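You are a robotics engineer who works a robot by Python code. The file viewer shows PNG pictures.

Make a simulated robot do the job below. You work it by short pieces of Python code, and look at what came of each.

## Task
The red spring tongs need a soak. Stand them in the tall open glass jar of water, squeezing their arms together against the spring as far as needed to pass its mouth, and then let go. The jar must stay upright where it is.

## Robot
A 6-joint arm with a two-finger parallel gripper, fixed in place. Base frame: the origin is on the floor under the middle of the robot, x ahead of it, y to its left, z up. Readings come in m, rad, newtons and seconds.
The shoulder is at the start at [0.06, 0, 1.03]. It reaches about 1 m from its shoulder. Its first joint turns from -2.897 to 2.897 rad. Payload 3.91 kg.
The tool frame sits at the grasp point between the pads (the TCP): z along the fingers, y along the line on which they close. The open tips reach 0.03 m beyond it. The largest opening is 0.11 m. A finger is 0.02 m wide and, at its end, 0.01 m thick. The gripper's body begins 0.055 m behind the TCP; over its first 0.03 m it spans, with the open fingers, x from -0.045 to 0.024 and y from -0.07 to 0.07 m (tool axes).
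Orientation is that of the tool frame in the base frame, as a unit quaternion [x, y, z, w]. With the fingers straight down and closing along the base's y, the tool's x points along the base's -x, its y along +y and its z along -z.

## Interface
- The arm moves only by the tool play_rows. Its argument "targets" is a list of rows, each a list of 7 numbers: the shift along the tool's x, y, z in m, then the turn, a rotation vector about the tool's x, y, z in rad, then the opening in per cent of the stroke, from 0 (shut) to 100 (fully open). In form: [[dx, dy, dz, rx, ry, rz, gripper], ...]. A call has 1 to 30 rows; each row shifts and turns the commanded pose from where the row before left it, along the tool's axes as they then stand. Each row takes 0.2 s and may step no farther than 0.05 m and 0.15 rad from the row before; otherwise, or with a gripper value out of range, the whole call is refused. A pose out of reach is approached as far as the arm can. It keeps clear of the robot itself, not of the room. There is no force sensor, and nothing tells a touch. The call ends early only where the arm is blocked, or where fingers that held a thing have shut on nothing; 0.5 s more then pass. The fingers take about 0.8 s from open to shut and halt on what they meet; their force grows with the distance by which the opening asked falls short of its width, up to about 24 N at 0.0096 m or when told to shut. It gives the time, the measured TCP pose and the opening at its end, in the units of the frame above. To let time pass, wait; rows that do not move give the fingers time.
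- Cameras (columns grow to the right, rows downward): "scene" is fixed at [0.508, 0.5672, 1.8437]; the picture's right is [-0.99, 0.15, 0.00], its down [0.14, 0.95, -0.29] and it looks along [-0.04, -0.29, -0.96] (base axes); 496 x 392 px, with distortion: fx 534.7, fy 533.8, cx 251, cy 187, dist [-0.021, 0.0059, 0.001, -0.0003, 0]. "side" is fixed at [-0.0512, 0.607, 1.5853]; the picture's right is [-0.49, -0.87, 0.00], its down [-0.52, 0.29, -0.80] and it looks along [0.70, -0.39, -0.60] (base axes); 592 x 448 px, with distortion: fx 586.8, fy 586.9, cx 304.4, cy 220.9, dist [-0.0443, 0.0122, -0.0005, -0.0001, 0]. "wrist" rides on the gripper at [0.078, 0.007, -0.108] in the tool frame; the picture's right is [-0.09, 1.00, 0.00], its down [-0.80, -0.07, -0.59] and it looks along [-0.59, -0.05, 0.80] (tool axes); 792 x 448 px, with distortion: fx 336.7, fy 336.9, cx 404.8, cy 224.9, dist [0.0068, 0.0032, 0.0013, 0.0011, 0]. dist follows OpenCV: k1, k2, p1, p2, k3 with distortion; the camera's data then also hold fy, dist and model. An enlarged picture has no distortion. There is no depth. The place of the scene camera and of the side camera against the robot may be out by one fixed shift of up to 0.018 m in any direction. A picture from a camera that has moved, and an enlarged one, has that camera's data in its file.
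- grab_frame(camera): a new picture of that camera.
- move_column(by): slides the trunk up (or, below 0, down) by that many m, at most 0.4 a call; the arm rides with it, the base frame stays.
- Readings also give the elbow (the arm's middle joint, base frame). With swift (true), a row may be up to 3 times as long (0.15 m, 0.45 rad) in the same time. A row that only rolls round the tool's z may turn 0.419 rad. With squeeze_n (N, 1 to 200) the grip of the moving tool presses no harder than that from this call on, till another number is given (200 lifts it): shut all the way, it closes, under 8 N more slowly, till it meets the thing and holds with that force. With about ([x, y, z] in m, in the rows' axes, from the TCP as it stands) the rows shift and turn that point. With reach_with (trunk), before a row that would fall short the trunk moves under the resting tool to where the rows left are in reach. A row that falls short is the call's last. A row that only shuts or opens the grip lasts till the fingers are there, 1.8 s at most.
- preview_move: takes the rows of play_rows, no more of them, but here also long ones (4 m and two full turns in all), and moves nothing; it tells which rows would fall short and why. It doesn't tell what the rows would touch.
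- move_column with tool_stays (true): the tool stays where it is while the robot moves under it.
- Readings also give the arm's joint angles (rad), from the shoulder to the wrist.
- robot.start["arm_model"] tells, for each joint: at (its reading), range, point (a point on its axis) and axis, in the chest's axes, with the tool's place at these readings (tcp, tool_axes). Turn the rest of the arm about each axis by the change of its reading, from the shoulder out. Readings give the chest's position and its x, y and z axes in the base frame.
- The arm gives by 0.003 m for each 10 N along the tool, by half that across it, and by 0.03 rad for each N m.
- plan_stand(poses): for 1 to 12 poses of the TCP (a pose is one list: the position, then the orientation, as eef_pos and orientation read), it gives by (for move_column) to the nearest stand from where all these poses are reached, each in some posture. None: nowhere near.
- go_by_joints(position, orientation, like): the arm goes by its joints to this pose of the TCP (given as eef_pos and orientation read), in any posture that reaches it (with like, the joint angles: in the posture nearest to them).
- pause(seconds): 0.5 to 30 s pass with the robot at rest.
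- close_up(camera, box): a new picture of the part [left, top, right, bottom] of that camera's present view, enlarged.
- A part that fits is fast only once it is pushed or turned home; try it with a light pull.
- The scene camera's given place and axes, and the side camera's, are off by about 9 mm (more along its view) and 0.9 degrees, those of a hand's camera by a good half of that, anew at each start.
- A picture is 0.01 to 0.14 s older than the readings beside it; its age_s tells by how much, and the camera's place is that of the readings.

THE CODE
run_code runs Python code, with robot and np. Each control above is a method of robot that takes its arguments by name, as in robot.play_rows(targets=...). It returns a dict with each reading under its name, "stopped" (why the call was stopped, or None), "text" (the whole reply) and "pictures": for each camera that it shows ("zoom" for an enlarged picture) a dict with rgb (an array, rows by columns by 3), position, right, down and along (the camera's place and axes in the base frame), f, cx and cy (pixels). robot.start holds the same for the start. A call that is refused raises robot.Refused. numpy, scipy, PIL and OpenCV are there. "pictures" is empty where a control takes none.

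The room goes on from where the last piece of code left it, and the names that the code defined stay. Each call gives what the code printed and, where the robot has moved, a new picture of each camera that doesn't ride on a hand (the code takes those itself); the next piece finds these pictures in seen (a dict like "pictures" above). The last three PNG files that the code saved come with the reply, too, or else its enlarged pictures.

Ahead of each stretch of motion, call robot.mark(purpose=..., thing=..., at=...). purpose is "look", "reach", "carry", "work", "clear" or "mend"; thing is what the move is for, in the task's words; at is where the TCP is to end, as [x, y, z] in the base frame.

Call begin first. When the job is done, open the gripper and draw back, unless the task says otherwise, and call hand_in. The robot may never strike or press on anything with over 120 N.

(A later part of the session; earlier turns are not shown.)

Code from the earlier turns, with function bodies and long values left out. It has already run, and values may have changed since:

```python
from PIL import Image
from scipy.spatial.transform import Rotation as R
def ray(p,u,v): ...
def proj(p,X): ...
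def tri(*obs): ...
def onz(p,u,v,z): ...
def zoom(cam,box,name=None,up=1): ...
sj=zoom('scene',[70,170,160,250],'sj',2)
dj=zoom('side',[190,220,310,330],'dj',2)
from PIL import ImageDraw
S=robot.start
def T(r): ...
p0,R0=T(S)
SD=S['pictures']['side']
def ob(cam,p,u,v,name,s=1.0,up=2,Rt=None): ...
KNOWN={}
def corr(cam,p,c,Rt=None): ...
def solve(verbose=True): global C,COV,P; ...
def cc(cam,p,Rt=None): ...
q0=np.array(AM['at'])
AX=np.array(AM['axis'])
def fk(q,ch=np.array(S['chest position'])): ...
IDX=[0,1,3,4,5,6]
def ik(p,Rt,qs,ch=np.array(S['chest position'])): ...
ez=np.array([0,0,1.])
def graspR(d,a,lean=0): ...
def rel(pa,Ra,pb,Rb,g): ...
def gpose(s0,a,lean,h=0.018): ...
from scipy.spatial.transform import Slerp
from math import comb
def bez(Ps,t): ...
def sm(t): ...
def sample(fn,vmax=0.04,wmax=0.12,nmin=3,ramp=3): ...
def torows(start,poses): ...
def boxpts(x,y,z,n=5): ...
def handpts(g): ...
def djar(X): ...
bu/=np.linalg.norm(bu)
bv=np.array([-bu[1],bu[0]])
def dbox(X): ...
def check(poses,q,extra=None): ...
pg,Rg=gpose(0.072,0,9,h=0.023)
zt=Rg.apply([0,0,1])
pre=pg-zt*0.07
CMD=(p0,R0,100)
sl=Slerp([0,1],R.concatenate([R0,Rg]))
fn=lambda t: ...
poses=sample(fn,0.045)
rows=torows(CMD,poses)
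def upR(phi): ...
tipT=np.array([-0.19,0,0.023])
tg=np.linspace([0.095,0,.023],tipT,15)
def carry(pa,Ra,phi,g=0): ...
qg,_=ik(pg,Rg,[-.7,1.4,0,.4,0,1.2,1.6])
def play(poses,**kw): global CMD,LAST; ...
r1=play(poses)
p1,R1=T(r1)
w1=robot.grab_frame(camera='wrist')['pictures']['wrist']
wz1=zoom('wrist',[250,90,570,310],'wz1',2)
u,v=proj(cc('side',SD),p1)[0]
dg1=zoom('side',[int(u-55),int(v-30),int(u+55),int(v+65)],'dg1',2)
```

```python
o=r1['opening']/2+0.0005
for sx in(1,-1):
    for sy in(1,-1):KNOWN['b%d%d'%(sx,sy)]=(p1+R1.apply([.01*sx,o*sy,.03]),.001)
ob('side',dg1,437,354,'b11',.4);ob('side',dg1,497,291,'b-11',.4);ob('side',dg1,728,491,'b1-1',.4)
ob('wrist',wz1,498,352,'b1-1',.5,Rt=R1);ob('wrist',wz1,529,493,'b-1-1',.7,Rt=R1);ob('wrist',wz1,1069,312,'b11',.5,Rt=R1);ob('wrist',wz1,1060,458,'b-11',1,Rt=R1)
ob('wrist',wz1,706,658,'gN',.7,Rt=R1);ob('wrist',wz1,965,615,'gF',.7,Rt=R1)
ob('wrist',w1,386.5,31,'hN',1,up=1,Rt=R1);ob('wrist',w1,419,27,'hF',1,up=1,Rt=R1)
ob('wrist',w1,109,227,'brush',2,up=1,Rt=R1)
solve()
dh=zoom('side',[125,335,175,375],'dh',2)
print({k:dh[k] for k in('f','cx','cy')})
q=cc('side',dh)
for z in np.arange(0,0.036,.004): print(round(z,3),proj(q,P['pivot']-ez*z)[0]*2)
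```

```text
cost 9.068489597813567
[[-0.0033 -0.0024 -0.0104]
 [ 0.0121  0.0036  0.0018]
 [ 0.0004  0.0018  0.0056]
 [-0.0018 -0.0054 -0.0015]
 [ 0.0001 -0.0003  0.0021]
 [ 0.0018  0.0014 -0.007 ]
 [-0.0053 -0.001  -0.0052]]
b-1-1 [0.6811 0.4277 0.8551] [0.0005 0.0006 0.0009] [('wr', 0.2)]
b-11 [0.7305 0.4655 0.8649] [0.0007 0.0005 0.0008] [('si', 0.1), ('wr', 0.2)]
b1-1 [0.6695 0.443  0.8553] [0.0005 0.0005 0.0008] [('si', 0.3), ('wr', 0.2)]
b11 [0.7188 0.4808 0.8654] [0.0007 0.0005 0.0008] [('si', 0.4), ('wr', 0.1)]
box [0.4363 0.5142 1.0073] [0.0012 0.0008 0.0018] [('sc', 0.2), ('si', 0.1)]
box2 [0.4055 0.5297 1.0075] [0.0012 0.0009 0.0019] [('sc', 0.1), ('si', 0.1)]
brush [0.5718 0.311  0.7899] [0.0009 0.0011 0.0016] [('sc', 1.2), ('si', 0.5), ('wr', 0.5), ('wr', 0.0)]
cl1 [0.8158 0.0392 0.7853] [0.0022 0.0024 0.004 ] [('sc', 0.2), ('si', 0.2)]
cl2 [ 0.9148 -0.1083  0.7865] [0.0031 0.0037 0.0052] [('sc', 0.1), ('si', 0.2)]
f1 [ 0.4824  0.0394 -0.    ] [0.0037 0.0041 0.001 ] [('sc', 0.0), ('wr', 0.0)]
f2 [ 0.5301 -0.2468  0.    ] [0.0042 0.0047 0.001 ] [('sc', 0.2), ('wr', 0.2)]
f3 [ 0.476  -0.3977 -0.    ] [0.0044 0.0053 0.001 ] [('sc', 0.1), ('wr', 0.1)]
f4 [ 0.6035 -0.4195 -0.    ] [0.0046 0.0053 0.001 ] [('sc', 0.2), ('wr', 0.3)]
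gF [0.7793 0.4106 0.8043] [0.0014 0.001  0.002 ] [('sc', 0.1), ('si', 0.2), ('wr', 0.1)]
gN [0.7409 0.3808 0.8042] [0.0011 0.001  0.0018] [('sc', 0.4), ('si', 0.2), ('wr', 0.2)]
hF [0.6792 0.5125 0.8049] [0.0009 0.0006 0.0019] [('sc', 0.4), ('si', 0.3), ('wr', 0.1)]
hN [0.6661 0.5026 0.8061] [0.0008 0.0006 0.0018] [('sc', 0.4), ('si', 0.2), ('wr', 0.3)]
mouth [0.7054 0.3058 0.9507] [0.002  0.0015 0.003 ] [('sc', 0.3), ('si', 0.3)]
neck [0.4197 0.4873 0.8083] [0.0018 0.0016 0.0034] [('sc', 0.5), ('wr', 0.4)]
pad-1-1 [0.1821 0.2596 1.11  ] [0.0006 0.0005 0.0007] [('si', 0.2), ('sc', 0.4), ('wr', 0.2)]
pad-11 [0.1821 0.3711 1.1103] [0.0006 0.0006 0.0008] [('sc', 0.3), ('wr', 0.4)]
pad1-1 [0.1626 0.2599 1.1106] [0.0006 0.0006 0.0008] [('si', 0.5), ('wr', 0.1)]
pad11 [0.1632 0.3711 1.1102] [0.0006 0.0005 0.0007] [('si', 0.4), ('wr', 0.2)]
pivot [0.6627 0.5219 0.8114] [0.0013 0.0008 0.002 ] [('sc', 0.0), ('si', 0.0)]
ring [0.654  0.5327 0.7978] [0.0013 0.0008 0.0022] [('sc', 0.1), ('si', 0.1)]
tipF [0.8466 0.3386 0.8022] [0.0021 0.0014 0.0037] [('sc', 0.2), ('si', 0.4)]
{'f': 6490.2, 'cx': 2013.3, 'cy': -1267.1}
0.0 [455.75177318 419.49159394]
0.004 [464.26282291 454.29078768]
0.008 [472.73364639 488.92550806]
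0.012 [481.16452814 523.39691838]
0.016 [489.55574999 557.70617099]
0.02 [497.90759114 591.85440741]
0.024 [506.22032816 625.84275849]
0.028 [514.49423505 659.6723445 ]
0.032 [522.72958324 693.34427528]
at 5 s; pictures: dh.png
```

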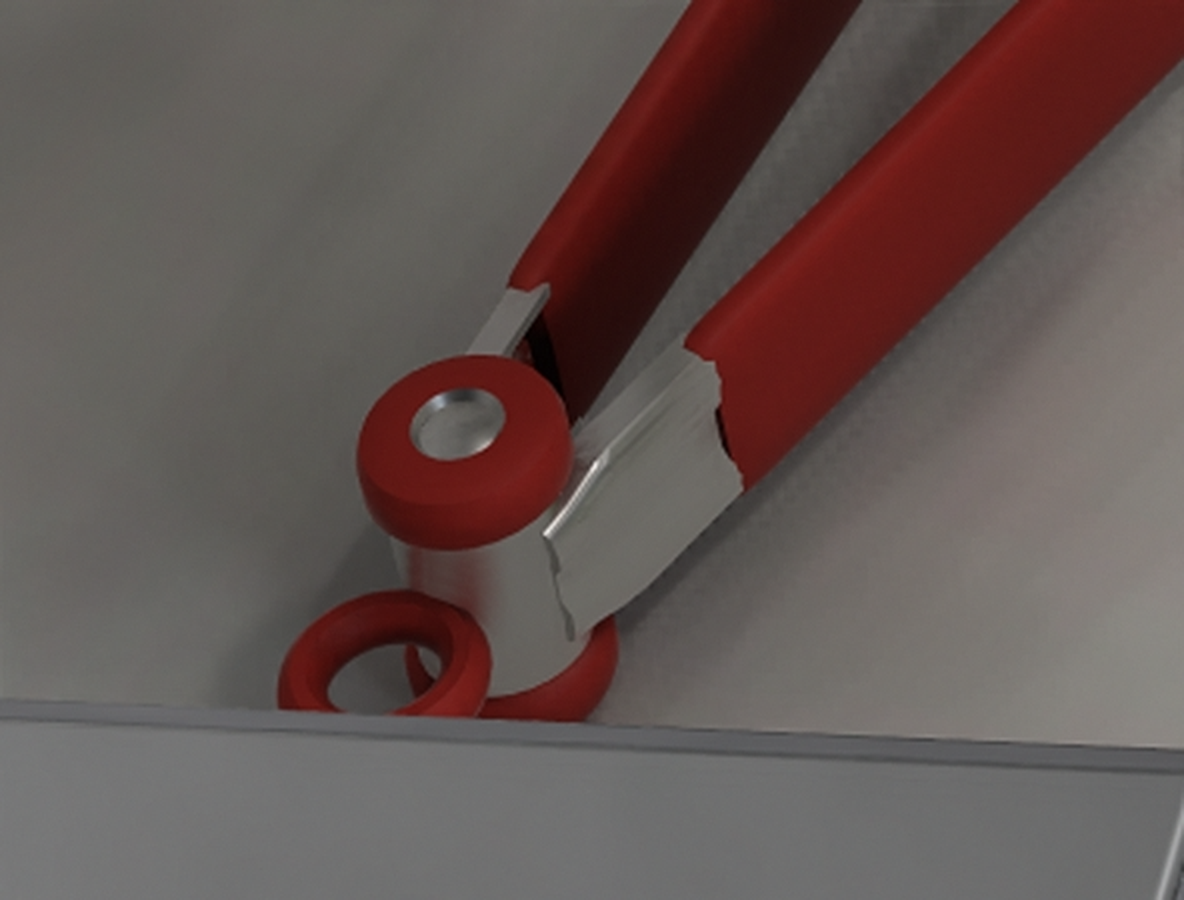

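```python
piv=P['pivot'].copy();d=(P['gF']+P['gN'])/2-piv;d[2]=0;d/=np.linalg.norm(d)
Rg=graspR(d,0,np.radians(9));zt=Rg.apply([0,0,1])
c=piv+d*0.072;c[2]=0.796;pg=c-zt*0.0235;print(pg,R1.inv().apply(pg-p1))
CMD=(p1,CMD[1],55);Ra=CMD[1];sl=Slerp([0,1],R.concatenate([Ra,Rg]))
ps=sample(lambda t:(p1+(pg-p1)*t,sl(t),55-7*t),0.02,ramp=2)
print(robot.preview_move(targets=torows(CMD,ps))['text'])
robot.mark(purpose='reach',thing='red spring tongs',at=[float(x) for x in pg])
r2=play(ps)
w2=robot.grab_frame(camera='wrist')['pictures']['wrist'];Image.fromarray(w2['rgb']).save('w2.png')
if r2['stopped'] is None and np.linalg.norm(T(r2)[0]-pg)<0.004:
    robot.mark(purpose='work',thing='red spring tongs',at=[float(x) for x in pg])
    r3=play([(pg,Rg,0)])
    w3=robot.grab_frame(camera='wrist')['pictures']['wrist'];Image.fromarray(w3['rgb']).save('w3.png')
dg3=zoom('side',[110,255,250,375],'dg3',2)
```

```text
[0.70375514 0.46270235 0.81921068] [0.00446074 0.00143886 0.07169188]
every row is in reach
time_s: 6.3
eef_pos: [0.703, 0.4625, 0.8176]
orientation: [0.44, 0.895, 0.068, 0.035]
opening: 0.0535
joint angles: [-0.709, 1.41, 0.0, 0.38, -0.01, 1.197, 1.628]
elbow: [0.3777, 0.2686, 1.1493]
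joints allow a turn about the tool's z of: [1.396, -4.538]
trunk travel left (down, up): [-0.445, 0.095]
chest position: [0.0017, 0.0021, 1.0295]
chest axes: [[1.0, 0.0, -0.0018], [0.0, 1.0, -0.0018], [0.0018, 0.0018, 1.0]]
stopped None err [-0.0008 -0.0002 -0.0016] [-0.0047  0.0015 -0.0006]
time_s: 8.1
eef_pos: [0.7047, 0.4655, 0.8172]
orientation: [0.439, 0.895, 0.068, 0.034]
opening: 0.0126
joint angles: [-0.709, 1.414, 0.0, 0.372, -0.01, 1.203, 1.621]
elbow: [0.3766, 0.2712, 1.1475]
joints allow a turn about the tool's z of: [1.396, -4.538]
trunk travel left (down, up): [-0.445, 0.095]
chest position: [0.0015, 0.0021, 1.0295]
chest axes: [[1.0, 0.0001, -0.0015], [-0.0001, 1.0, -0.0018], [0.0015, 0.0018, 1.0]]
stopped None err [ 0.0009  0.0028 -0.002 ] [-0.0039  0.0031  0.0013]
at 8 s; pictures: scene, side, w2.png, w3.png, dg3.png
```

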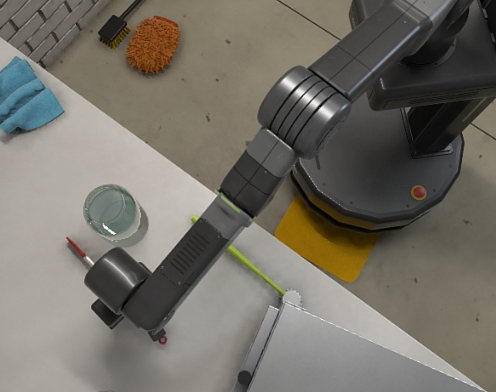

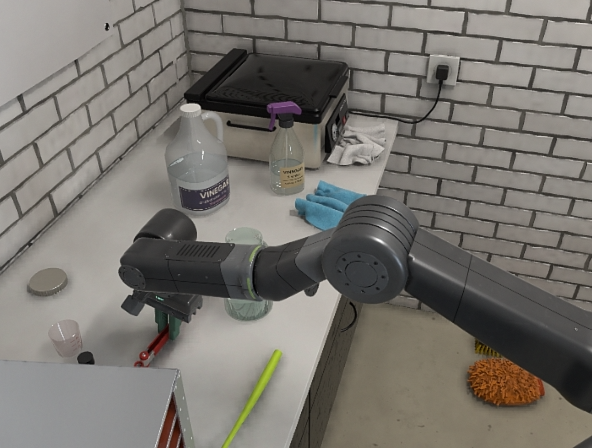

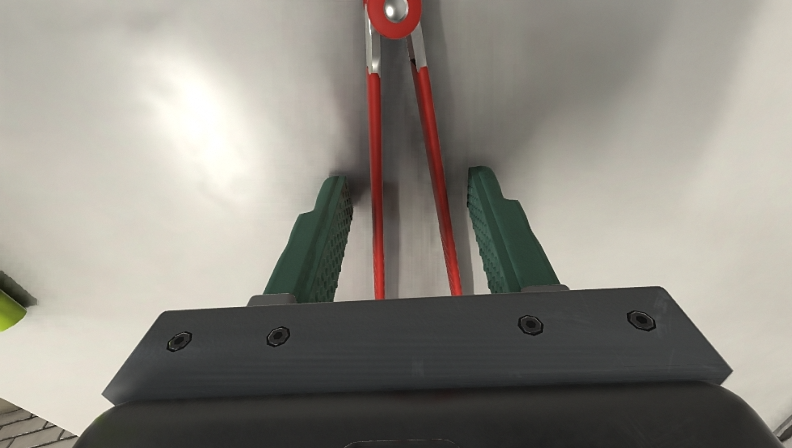

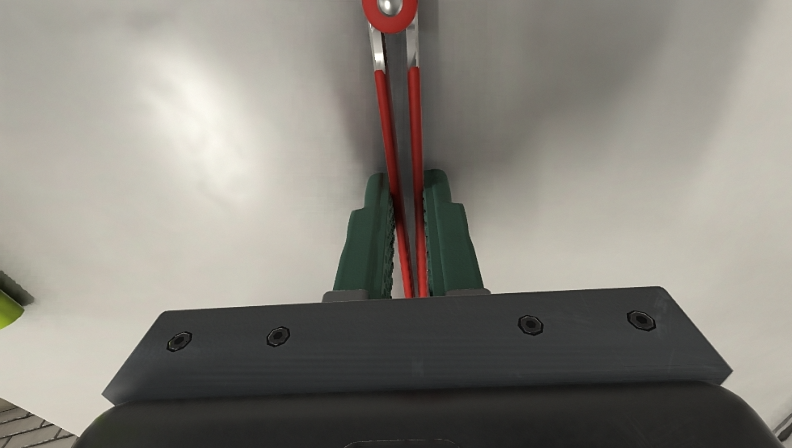

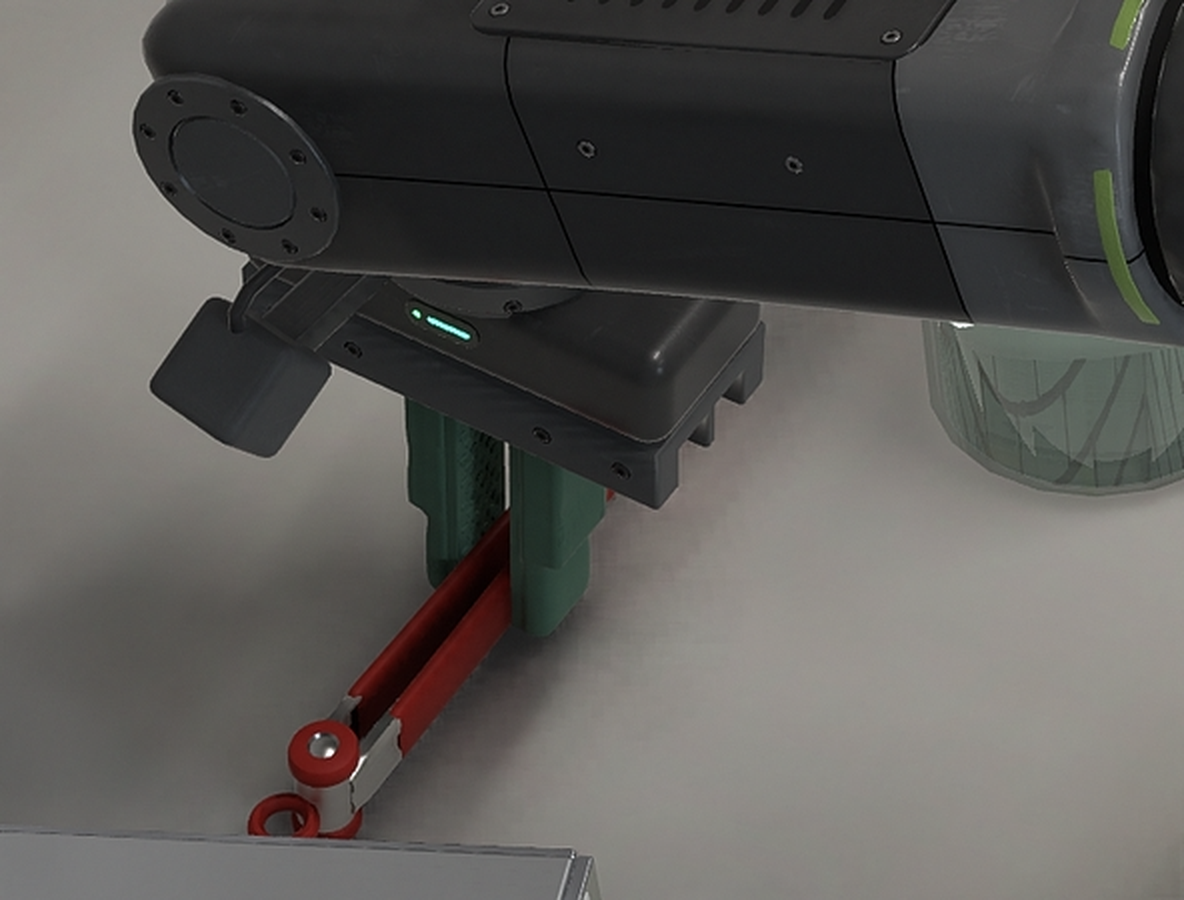

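```python
p3,R3=T(r3)
tipT=np.array([-0.192,0,0.021]);tg=np.linspace([0.095,0,.021],tipT,15)
CMD=(p3,Rg,0)
Rf=upR(80);sl=Slerp([0,1],R.concatenate([Rg,Rf]))
ta=p3+Rg.apply(tipT);tf=P['mouth']+ez*0.03
def fn(t):
    Rt=sl(sm((t-.12)/.88));tp=bez([ta,ta+[-.008,-.006,.19],tf+[.065,.01,.035],tf],t)
    return tp-Rt.apply(tipT),Rt,0
ps=sample(fn,0.035,0.10);check(ps,r3['joint angles'],tg)
pv=robot.preview_move(targets=torows(CMD,ps))['text'];print(len(ps),pv)
if pv.startswith('every'):
    robot.mark(purpose='carry',thing='red spring tongs',at=[float(x) for x in ps[-1][0]])
    r4=play(ps);p4,R4=T(r4)
    w4=robot.grab_frame(camera='wrist')['pictures']['wrist'];Image.fromarray(w4['rgb']).save('w4.png')
    sj4=zoom('scene',[60,165,160,250],'sj4',2)
    dj4=zoom('side',[190,175,300,275],'dj4',2)
```

```text
[0.704 0.465 0.826] 0 [-0.71  1.41  0.36 -0.01  1.21  1.63] e0.000 hand jar 0.034 box 0.109 low 0.795 arm jar 0.045 box 0.067  tongs-jar 0.052 tip [0.824 0.315 0.805]
[0.703 0.465 0.843] 0 [-0.71  1.38  0.37 -0.01  1.23  1.63] e0.000 hand jar 0.035 box 0.108 low 0.812 arm jar 0.051 box 0.073  tongs-jar 0.051 tip [0.823 0.315 0.822]
[0.701 0.464 0.869] 0 [-0.71  1.35  0.38 -0.01  1.26  1.63] e0.000 hand jar 0.036 box 0.107 low 0.838 arm jar 0.065 box 0.083  tongs-jar 0.049 tip [0.821 0.314 0.848]
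[0.698 0.464 0.903] 0 [-0.71  1.3   0.38  0.    1.3   1.63] e0.000 hand jar 0.040 box 0.108 low 0.872 arm jar 0.083 box 0.102  tongs-jar 0.046 tip [0.817 0.313 0.88 ]
[0.697 0.464 0.938] 0 [-0.7   1.25  0.38  0.06  1.33  1.63] e0.000 hand jar 0.057 box 0.113 low 0.906 arm jar 0.102 box 0.128  tongs-jar 0.043 tip [0.813 0.313 0.904]
[0.698 0.463 0.973] 0 [-0.68  1.21  0.37  0.13  1.35  1.64] e0.000 hand jar 0.073 box 0.134 low 0.940 arm jar 0.122 box 0.157  tongs-jar 0.041 tip [0.808 0.313 0.924]
[0.7   0.462 1.004] 0 [-0.65  1.17  0.36  0.22  1.37  1.65] e0.000 hand jar 0.092 box 0.163 low 0.971 arm jar 0.141 box 0.185  tongs-jar 0.042 tip [0.804 0.313 0.938]
[0.702 0.458 1.031] 0 [-0.62  1.13  0.35  0.31  1.38  1.66] e0.000 hand jar 0.108 box 0.190 low 0.998 arm jar 0.158 box 0.211  tongs-jar 0.047 tip [0.8   0.312 0.95 ]
[0.705 0.453 1.056] 0 [-0.59  1.1   0.36  0.39  1.37  1.67] e0.000 hand jar 0.123 box 0.205 low 1.023 arm jar 0.172 box 0.235  tongs-jar 0.051 tip [0.795 0.312 0.959]
[0.708 0.446 1.078] 0 [-0.56  1.07  0.36  0.48  1.37  1.68] e0.000 hand jar 0.137 box 0.222 low 1.045 arm jar 0.185 box 0.257  tongs-jar 0.052 tip [0.791 0.312 0.966]
[0.712 0.438 1.098] 0 [-0.52  1.04  0.38  0.57  1.36  1.68] e0.000 hand jar 0.149 box 0.234 low 1.066 arm jar 0.197 box 0.279  tongs-jar 0.052 tip [0.787 0.312 0.972]
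[0.715 0.428 1.116] 0 [-0.49  1.02  0.4   0.67  1.34  1.68] e0.000 hand jar 0.160 box 0.248 low 1.086 arm jar 0.207 box 0.299  tongs-jar 0.051 tip [0.782 0.312 0.978]
[0.718 0.417 1.132] 0 [-0.45  0.99  0.43  0.76  1.32  1.68] e0.000 hand jar 0.169 box 0.262 low 1.103 arm jar 0.214 box 0.318  tongs-jar 0.050 tip [0.778 0.312 0.982]
[0.721 0.405 1.147] 0 [-0.41  0.97  0.46  0.86  1.31  1.67] e0.000 hand jar 0.178 box 0.277 low 1.119 arm jar 0.218 box 0.337  tongs-jar 0.049 tip [0.773 0.312 0.986]
[0.723 0.392 1.159] 0 [-0.37  0.95  0.5   0.95  1.29  1.65] e0.000 hand jar 0.184 box 0.292 low 1.133 arm jar 0.220 box 0.350  tongs-jar 0.048 tip [0.768 0.312 0.989]
[0.725 0.377 1.169] 0 [-0.33  0.92  0.55  1.05  1.27  1.63] e0.000 hand jar 0.190 box 0.306 low 1.140 arm jar 0.220 box 0.361  tongs-jar 0.047 tip [0.763 0.311 0.991]
[0.727 0.362 1.176] 0 [-0.3   0.91  0.6   1.16  1.26  1.6 ] e0.000 hand jar 0.193 box 0.317 low 1.143 arm jar 0.219 box 0.371  tongs-jar 0.045 tip [0.757 0.311 0.993]
[0.727 0.346 1.182] 0 [-0.26  0.89  0.65  1.26  1.25  1.56] e0.000 hand jar 0.195 box 0.323 low 1.145 arm jar 0.217 box 0.379  tongs-jar 0.044 tip [0.75  0.311 0.993]
[0.726 0.329 1.185] 0 [-0.22  0.87  0.71  1.37  1.24  1.52] e0.000 hand jar 0.196 box 0.328 low 1.145 arm jar 0.213 box 0.385  tongs-jar 0.043 tip [0.743 0.31  0.993]
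[0.723 0.311 1.185] 0 [-0.18  0.86  0.78  1.48  1.25  1.47] e0.000 hand jar 0.194 box 0.331 low 1.142 arm jar 0.208 box 0.389  tongs-jar 0.041 tip [0.734 0.309 0.992]
[0.717 0.298 1.182] 0 [-0.15  0.85  0.85  1.56  1.26  1.43] e0.000 hand jar 0.191 box 0.331 low 1.138 arm jar 0.203 box 0.389  tongs-jar 0.038 tip [0.724 0.308 0.989]
[0.709 0.288 1.177] 0 [-0.13  0.84  0.91  1.62  1.27  1.38] e0.000 hand jar 0.186 box 0.328 low 1.132 arm jar 0.198 box 0.387  tongs-jar 0.034 tip [0.713 0.307 0.984]
[0.702 0.285 1.173] 0 [-0.13  0.83  0.95  1.63  1.27  1.36] e0.000 hand jar 0.182 box 0.324 low 1.128 arm jar 0.196 box 0.383  tongs-jar 0.030 tip [0.705 0.306 0.981]
23 every row is in reach
time_s: 13.2
eef_pos: [0.7021, 0.282, 1.1747]
orientation: [0.542, 0.455, 0.541, -0.455]
opening: 0.0126
joint angles: [-0.127, 0.82, 0.0, 0.949, 1.628, 1.278, 1.365]
elbow: [0.339, 0.035, 1.3585]
joints allow a turn about the tool's z of: [1.571, -4.363]
trunk travel left (down, up): [-0.445, 0.095]
chest position: [0.0029, -0.0002, 1.0297]
chest axes: [[1.0, 0.0, -0.0018], [0.0, 1.0, -0.0004], [0.0018, 0.0004, 1.0]]
stopped None err [ 0.0003 -0.0031  0.002 ] [-0.0009  0.0011  0.0014]
at 13 s; pictures: scene, side, w4.png, sj4.png, dj4.png
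```

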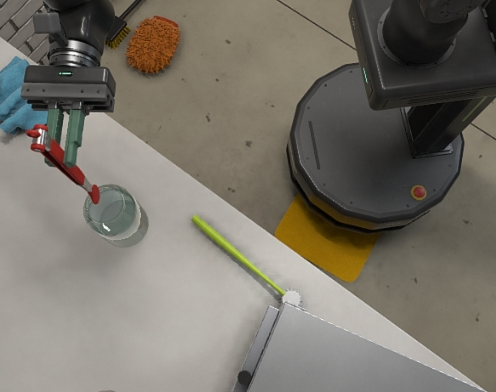

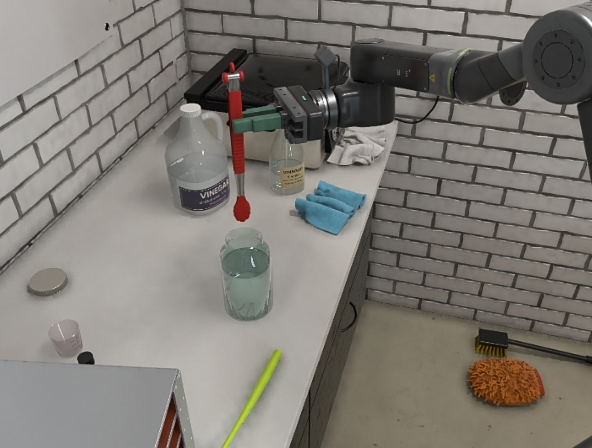

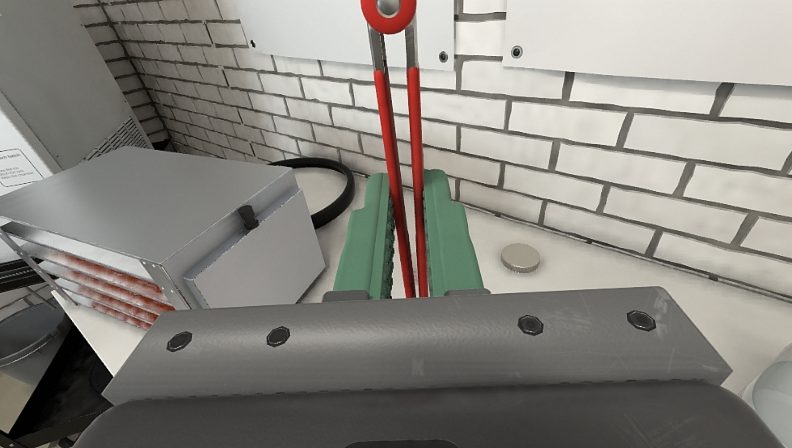

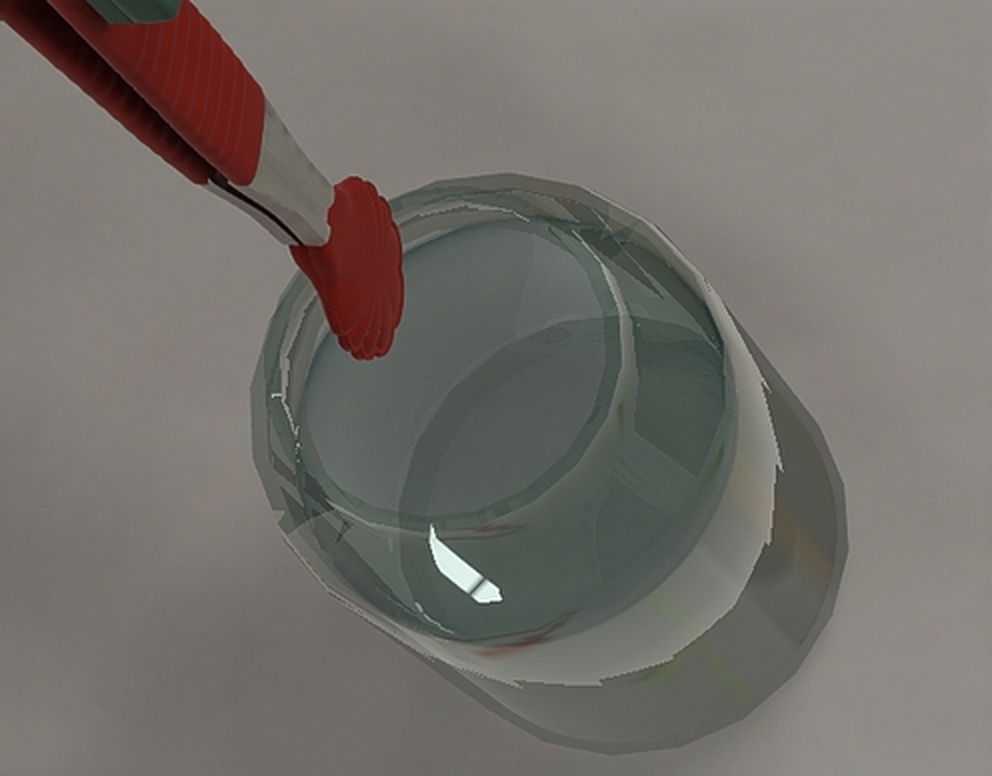

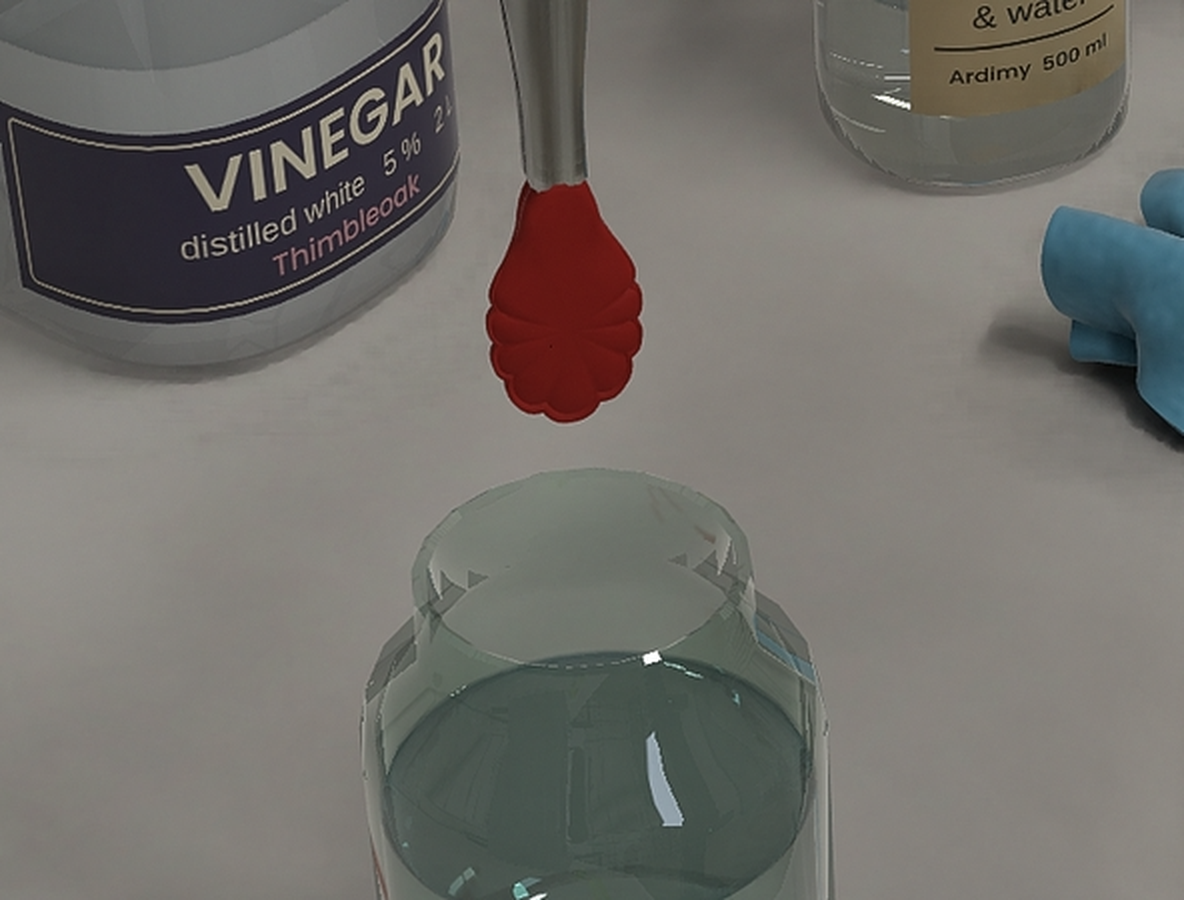

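```python
a=cc('scene',sj4);b=cc('side',dj4)
tip,e=tri((a,388/2,322/2),(b,567/2,421/2));print('tip',tip,e,R4.inv().apply(tip-p4))
wL,e=tri((a,355/2,178/2),(b,641/2,310/2));print('scoop edge',wL,e)
m,e=tri((a,450/2,368/2),(b,584/2,567/2));print('mouth',m,e,P['mouth'])
print('nominal tip',p4+R4.apply(tipT),proj(a,p4+R4.apply(tipT))*2,proj(b,p4+R4.apply(tipT))*2)
def overlay(p,name,circs):
    im=Image.fromarray(p['rgb']);im=im.resize((im.width*2,im.height*2),Image.LANCZOS);D=ImageDraw.Draw(im)
    for c,r,col in circs:
        th=np.linspace(0,2*np.pi,40)
        for u,v in proj(p,c+r*np.c_[np.cos(th),np.sin(th),0*th])*2: D.ellipse([u-1.5,v-1.5,u+1.5,v+1.5],fill=col)
    im.save(name+'.png')
M=P['mouth'];cs=[(M,.0325,'yellow'),(np.r_[M[:2],.783],.046,'cyan')]
overlay(cc('scene',sj),'o1',cs);overlay(cc('side',dj),'o2',cs)
dp4=zoom('side',[200,55,290,145],'dp4',2)
print(proj(cc('side',dp4),[p4+R4.apply([.01,-.0065,.03]),p4+R4.apply([-.01,-.0065,.03]),p4+R4.apply([.072,0,.021])])*2)
```

```text
tip [0.70857693 0.30589201 0.983922  ] [np.float64(0.0010592763405147037), np.float64(0.0010592763405147068)] [-0.19074907  0.00243675  0.02485719]
scoop edge [0.70748134 0.28737687 1.00525135] [np.float64(0.0009959459117437862), np.float64(0.0009959459117437582)]
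mouth [0.70620439 0.30589768 0.94989938] [np.float64(0.0012444565878060045), np.float64(0.0012444565878060503)] [0.7053987  0.30580407 0.95066363]
nominal tip [0.70551065 0.30251126 0.98267746] [[406.10372235 297.11592686]] [[584.91681501 431.42733682]]
[[454.67231785 642.82039875]
 [464.60092814 760.81021712]
 [471.88911241 231.3356558 ]]
at 13 s; pictures: o1.png, o2.png, dp4.png
```

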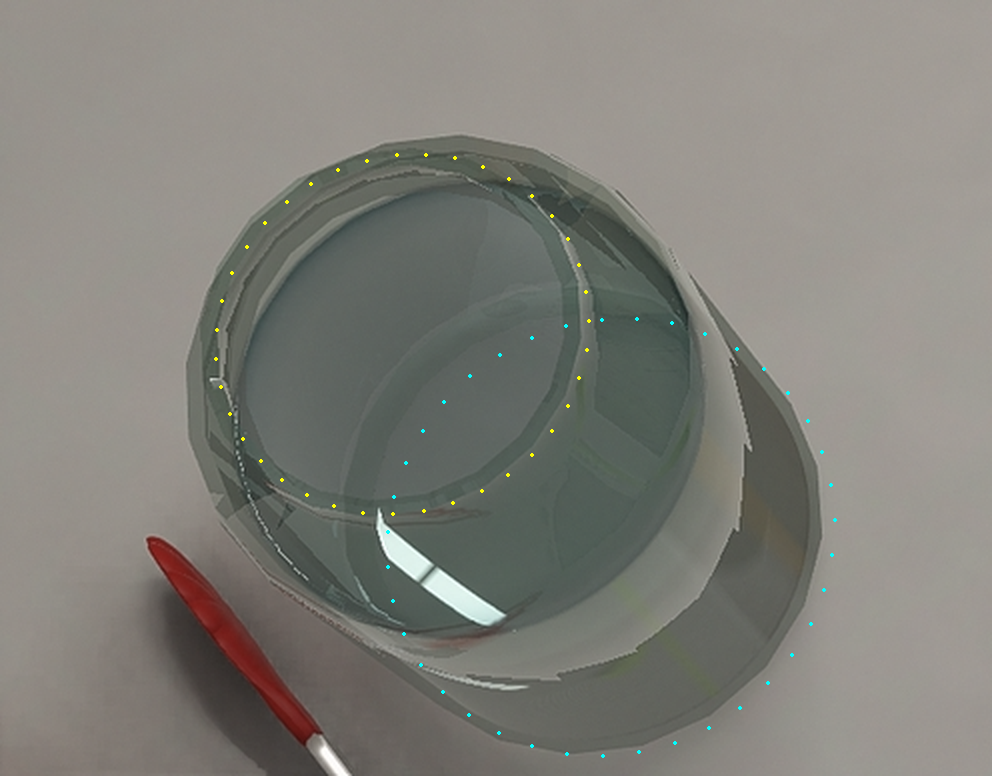

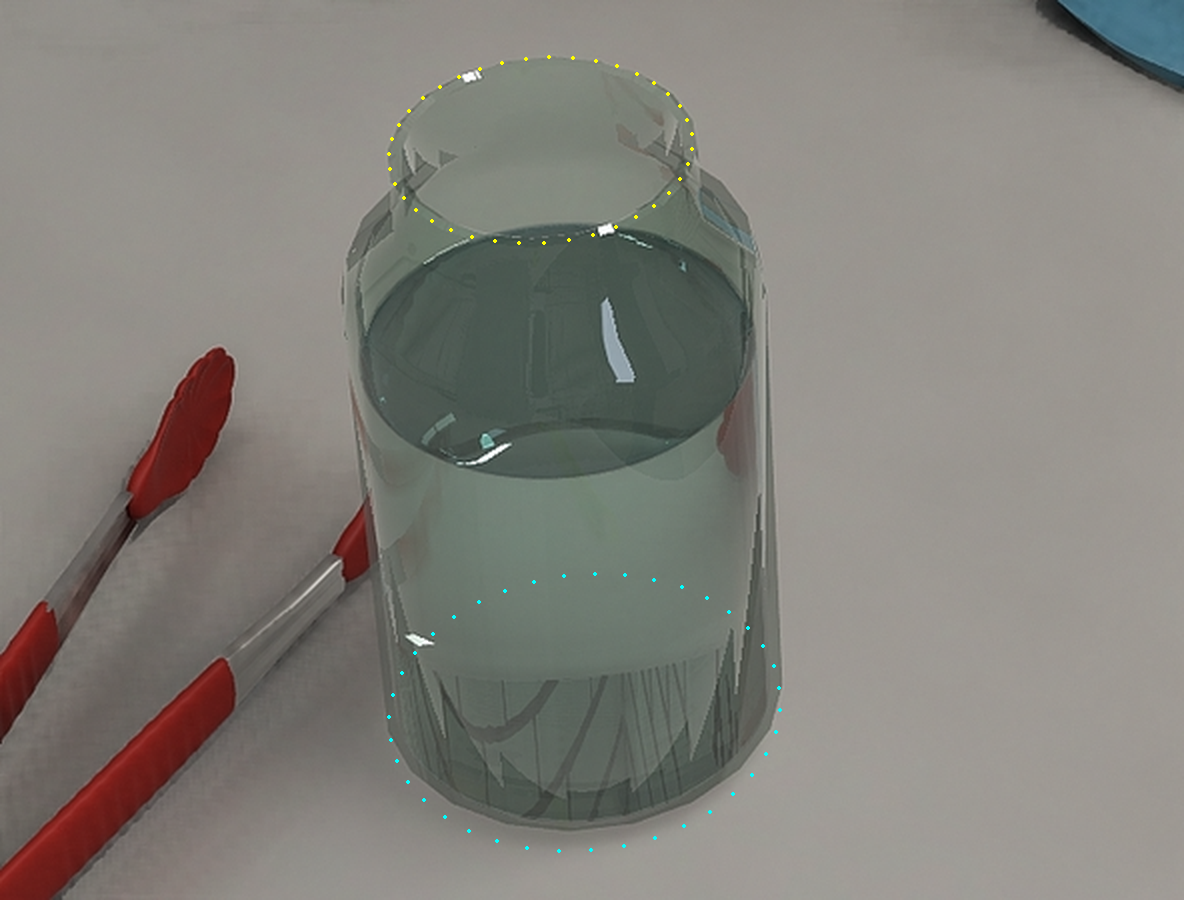

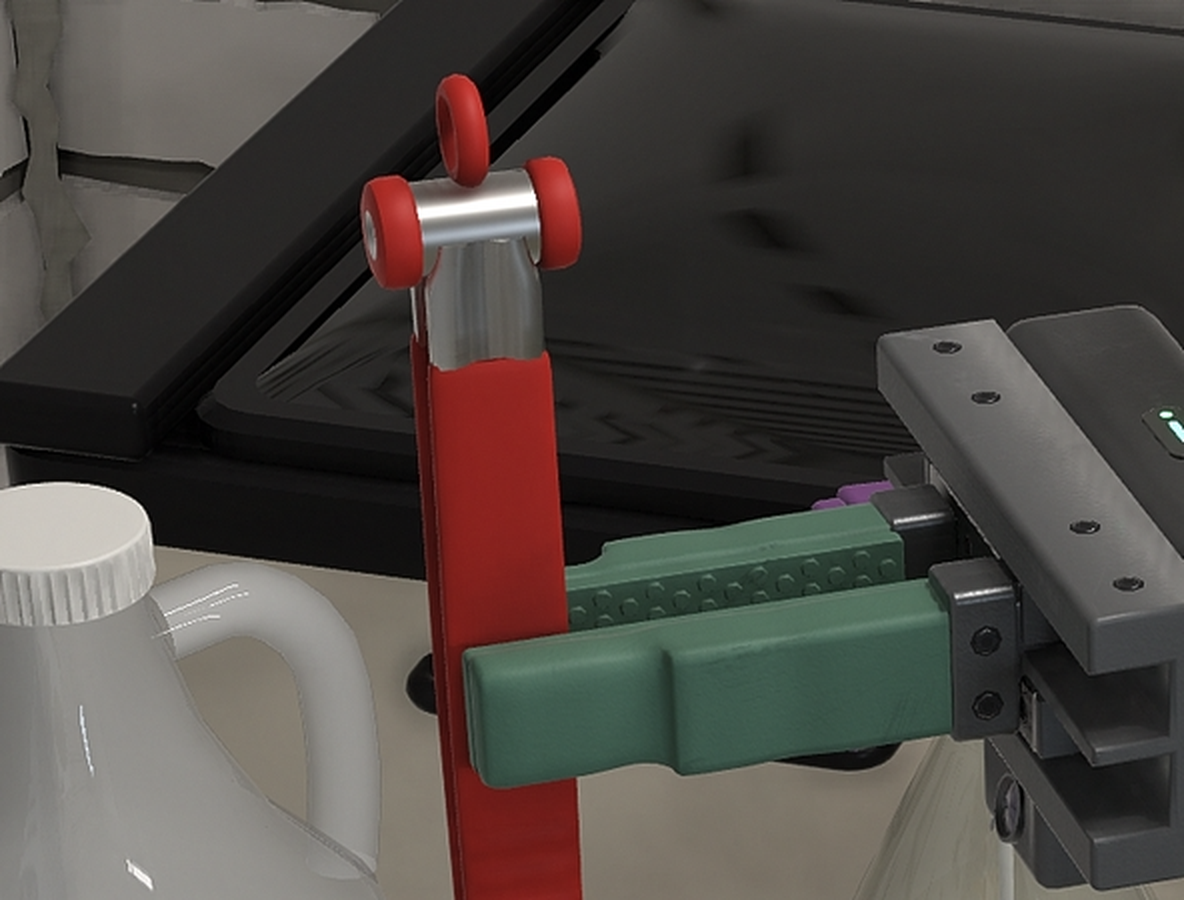

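```python
goal=np.array([0.7062,0.3053,0.790]);pe=p4+(goal-tip);print(pe)
CMD=(p4,Rf,0)
def fn(t):
    p=p4+(pe-p4)*t;p[:2]=p4[:2]+(pe-p4)[:2]*sm(t/.25);return p,Rf,0
us=np.cumsum([.006,.012,.018,.022,.022,.022,.022,.020,.017,.013,.009,.006,.003,.002]);ps=[fn(u/us[-1]) for u in us]
pv=robot.preview_move(targets=torows(CMD,ps))['text'];print(pv)
if pv.startswith('every'):
    robot.mark(purpose='carry',thing='red spring tongs',at=[float(x) for x in pe])
    r5=play(ps);p5,R5=T(r5)
    w5=robot.grab_frame(camera='wrist')['pictures']['wrist'];Image.fromarray(w5['rgb']).save('w5.png')
    sj5=zoom('scene',[50,150,170,255],'sj5',2)
    dj5=zoom('side',[170,160,330,330],'dj5',2)
```

```text
[0.69972307 0.28140799 0.980778  ]
every row is in reach
time_s: 16.3
eef_pos: [0.6993, 0.2823, 0.9794]
orientation: [0.542, 0.457, 0.539, -0.455]
opening: 0.0127
joint angles: [-0.117, 1.105, 0.0, 1.019, 1.723, 1.325, 0.998]
elbow: [0.4191, 0.0402, 1.265]
joints allow a turn about the tool's z of: [1.92, -4.014]
trunk travel left (down, up): [-0.445, 0.095]
chest position: [0.0031, -0.0002, 1.0297]
chest axes: [[1.0, 0.0, -0.0021], [0.0, 1.0, -0.0005], [0.0021, 0.0005, 1.0]]
stopped None err [-0.0004  0.0009 -0.0014] [-0.0049  0.0014  0.0053]
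at 16 s; pictures: scene, side, w5.png, sj5.png, dj5.png
```

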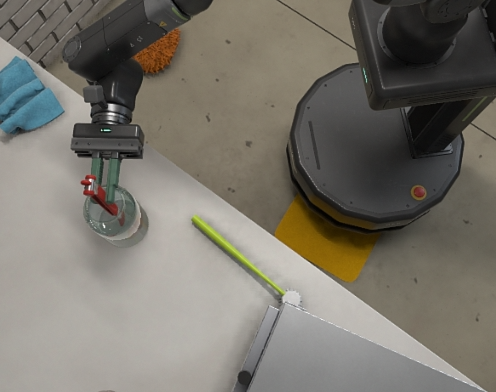

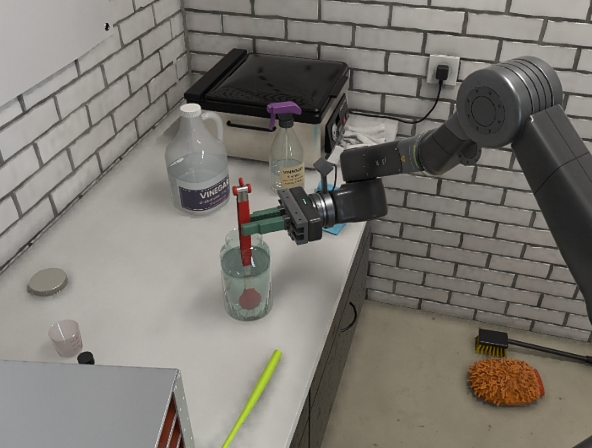

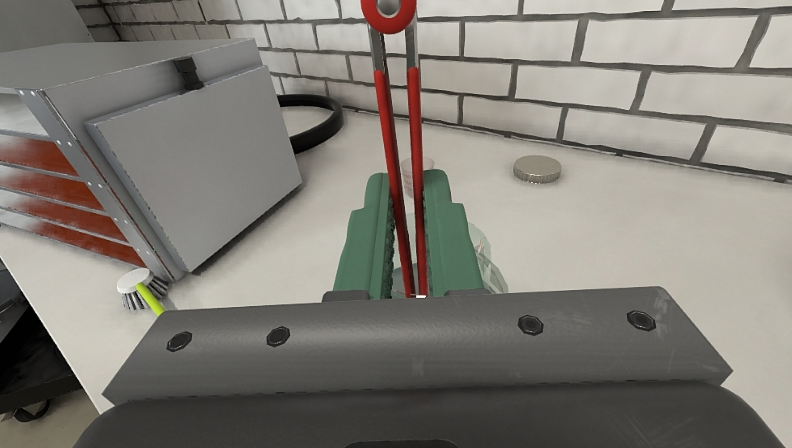

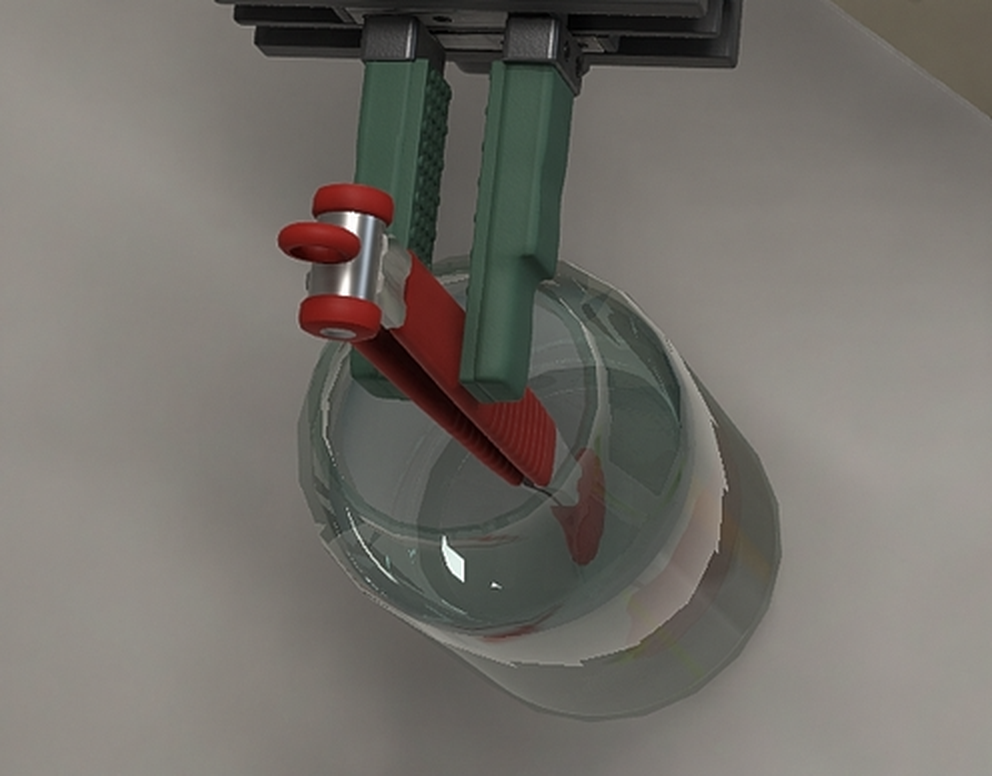

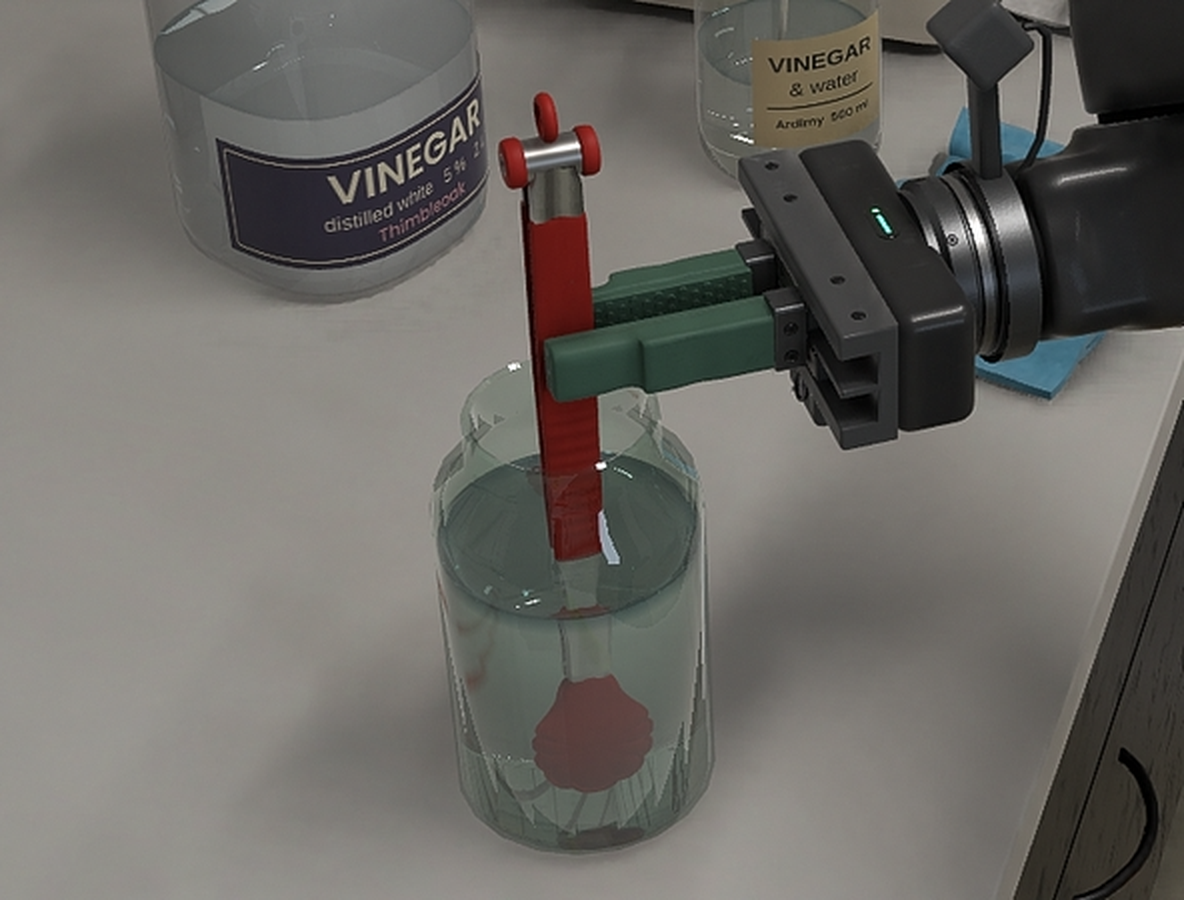

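```python
CMD=(p5,Rf,0);zf=Rf.apply([0,0,1]);pb=p5-zf*0.11+ez*0.05
ps=[(p5,Rf,g) for g in(12,19,26,33,44,62)]
ps+=sample(lambda t:(bez([p5,p5-zf*.06+ez*.005,pb],t),Rf,62+38*sm(t)),0.03)
pv=robot.preview_move(targets=torows(CMD,ps))['text'];print(pv)
print('spray',onz(cc('side',SD),287,184,.781),'jug',onz(cc('side',SD),201,198,.781),'wrist end',pb-zf*.205)
check(ps[5:],r5['joint angles'])
if pv.startswith('every'):
    robot.mark(purpose='clear',thing='red spring tongs',at=[float(x) for x in pb])
    r6=play(ps)
    w6=robot.grab_frame(camera='wrist')['pictures']['wrist'];Image.fromarray(w6['rgb']).save('w6.png')
    sj6=zoom('scene',[50,150,170,255],'sj6',2)
    dj6=zoom('side',[170,160,330,330],'dj6',2)
```

```text
every row is in reach
spray [1.05836669 0.03697355 0.781     ] jug [1.10551783 0.25011101 0.781     ] wrist end [ 0.64460082 -0.02791444  1.0294    ]
[0.699 0.282 0.979] 62 [-0.12  1.11  1.02  1.73  1.32  1.  ] e0.000 hand jar 0.019 box 0.271 low 0.934 arm jar 0.066 box 0.353 
[0.698 0.276 0.98 ] 62 [-0.11  1.11  1.02  1.72  1.33  0.99] e0.000 hand jar 0.019 box 0.274 low 0.935 arm jar 0.072 box 0.358 
[0.696 0.264 0.982] 64 [-0.09  1.1   1.04  1.71  1.35  0.99] e0.000 hand jar 0.021 box 0.280 low 0.937 arm jar 0.084 box 0.367 
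[0.693 0.247 0.986] 70 [-0.06  1.08  1.05  1.7   1.37  0.99] e0.000 hand jar 0.029 box 0.287 low 0.941 arm jar 0.102 box 0.381 
[0.689 0.224 0.995] 81 [-0.03  1.06  1.08  1.68  1.4   1.  ] e0.000 hand jar 0.049 box 0.296 low 0.950 arm jar 0.127 box 0.398 
[0.685 0.203 1.007] 92 [0.01 1.03 1.09 1.66 1.43 1.01] e0.000 hand jar 0.072 box 0.307 low 0.962 arm jar 0.151 box 0.416 
[0.683 0.188 1.018] 97 [0.03 1.01 1.1  1.64 1.45 1.03] e0.000 hand jar 0.090 box 0.315 low 0.973 arm jar 0.169 box 0.428 
[0.681 0.179 1.025] 99 [0.05 0.99 1.11 1.63 1.46 1.04] e0.000 hand jar 0.102 box 0.322 low 0.980 arm jar 0.181 box 0.436 
[0.68  0.174 1.029] 100 [0.05 0.99 1.11 1.63 1.47 1.04] e0.000 hand jar 0.108 box 0.325 low 0.984 arm jar 0.187 box 0.440 
time_s: 21.3
eef_pos: [0.6804, 0.176, 1.0293]
orientation: [0.542, 0.453, 0.543, -0.455]
opening: 0.1084
joint angles: [0.052, 0.981, 0.0, 1.114, 1.634, 1.464, 1.042]
elbow: [0.3897, -0.0154, 1.3099]
joints allow a turn about the tool's z of: [1.92, -4.014]
trunk travel left (down, up): [-0.445, 0.095]
chest position: [0.0028, -0.0007, 1.0297]
chest axes: [[1.0, 0.0, -0.0018], [0.0, 1.0, 0.0], [0.0018, 0.0, 1.0]]
stopped None err [ 0.0002  0.002  -0.0001] [ 0.0031  0.0007 -0.0026]
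at 21 s; pictures: scene, side, w6.png, sj6.png, dj6.png
```

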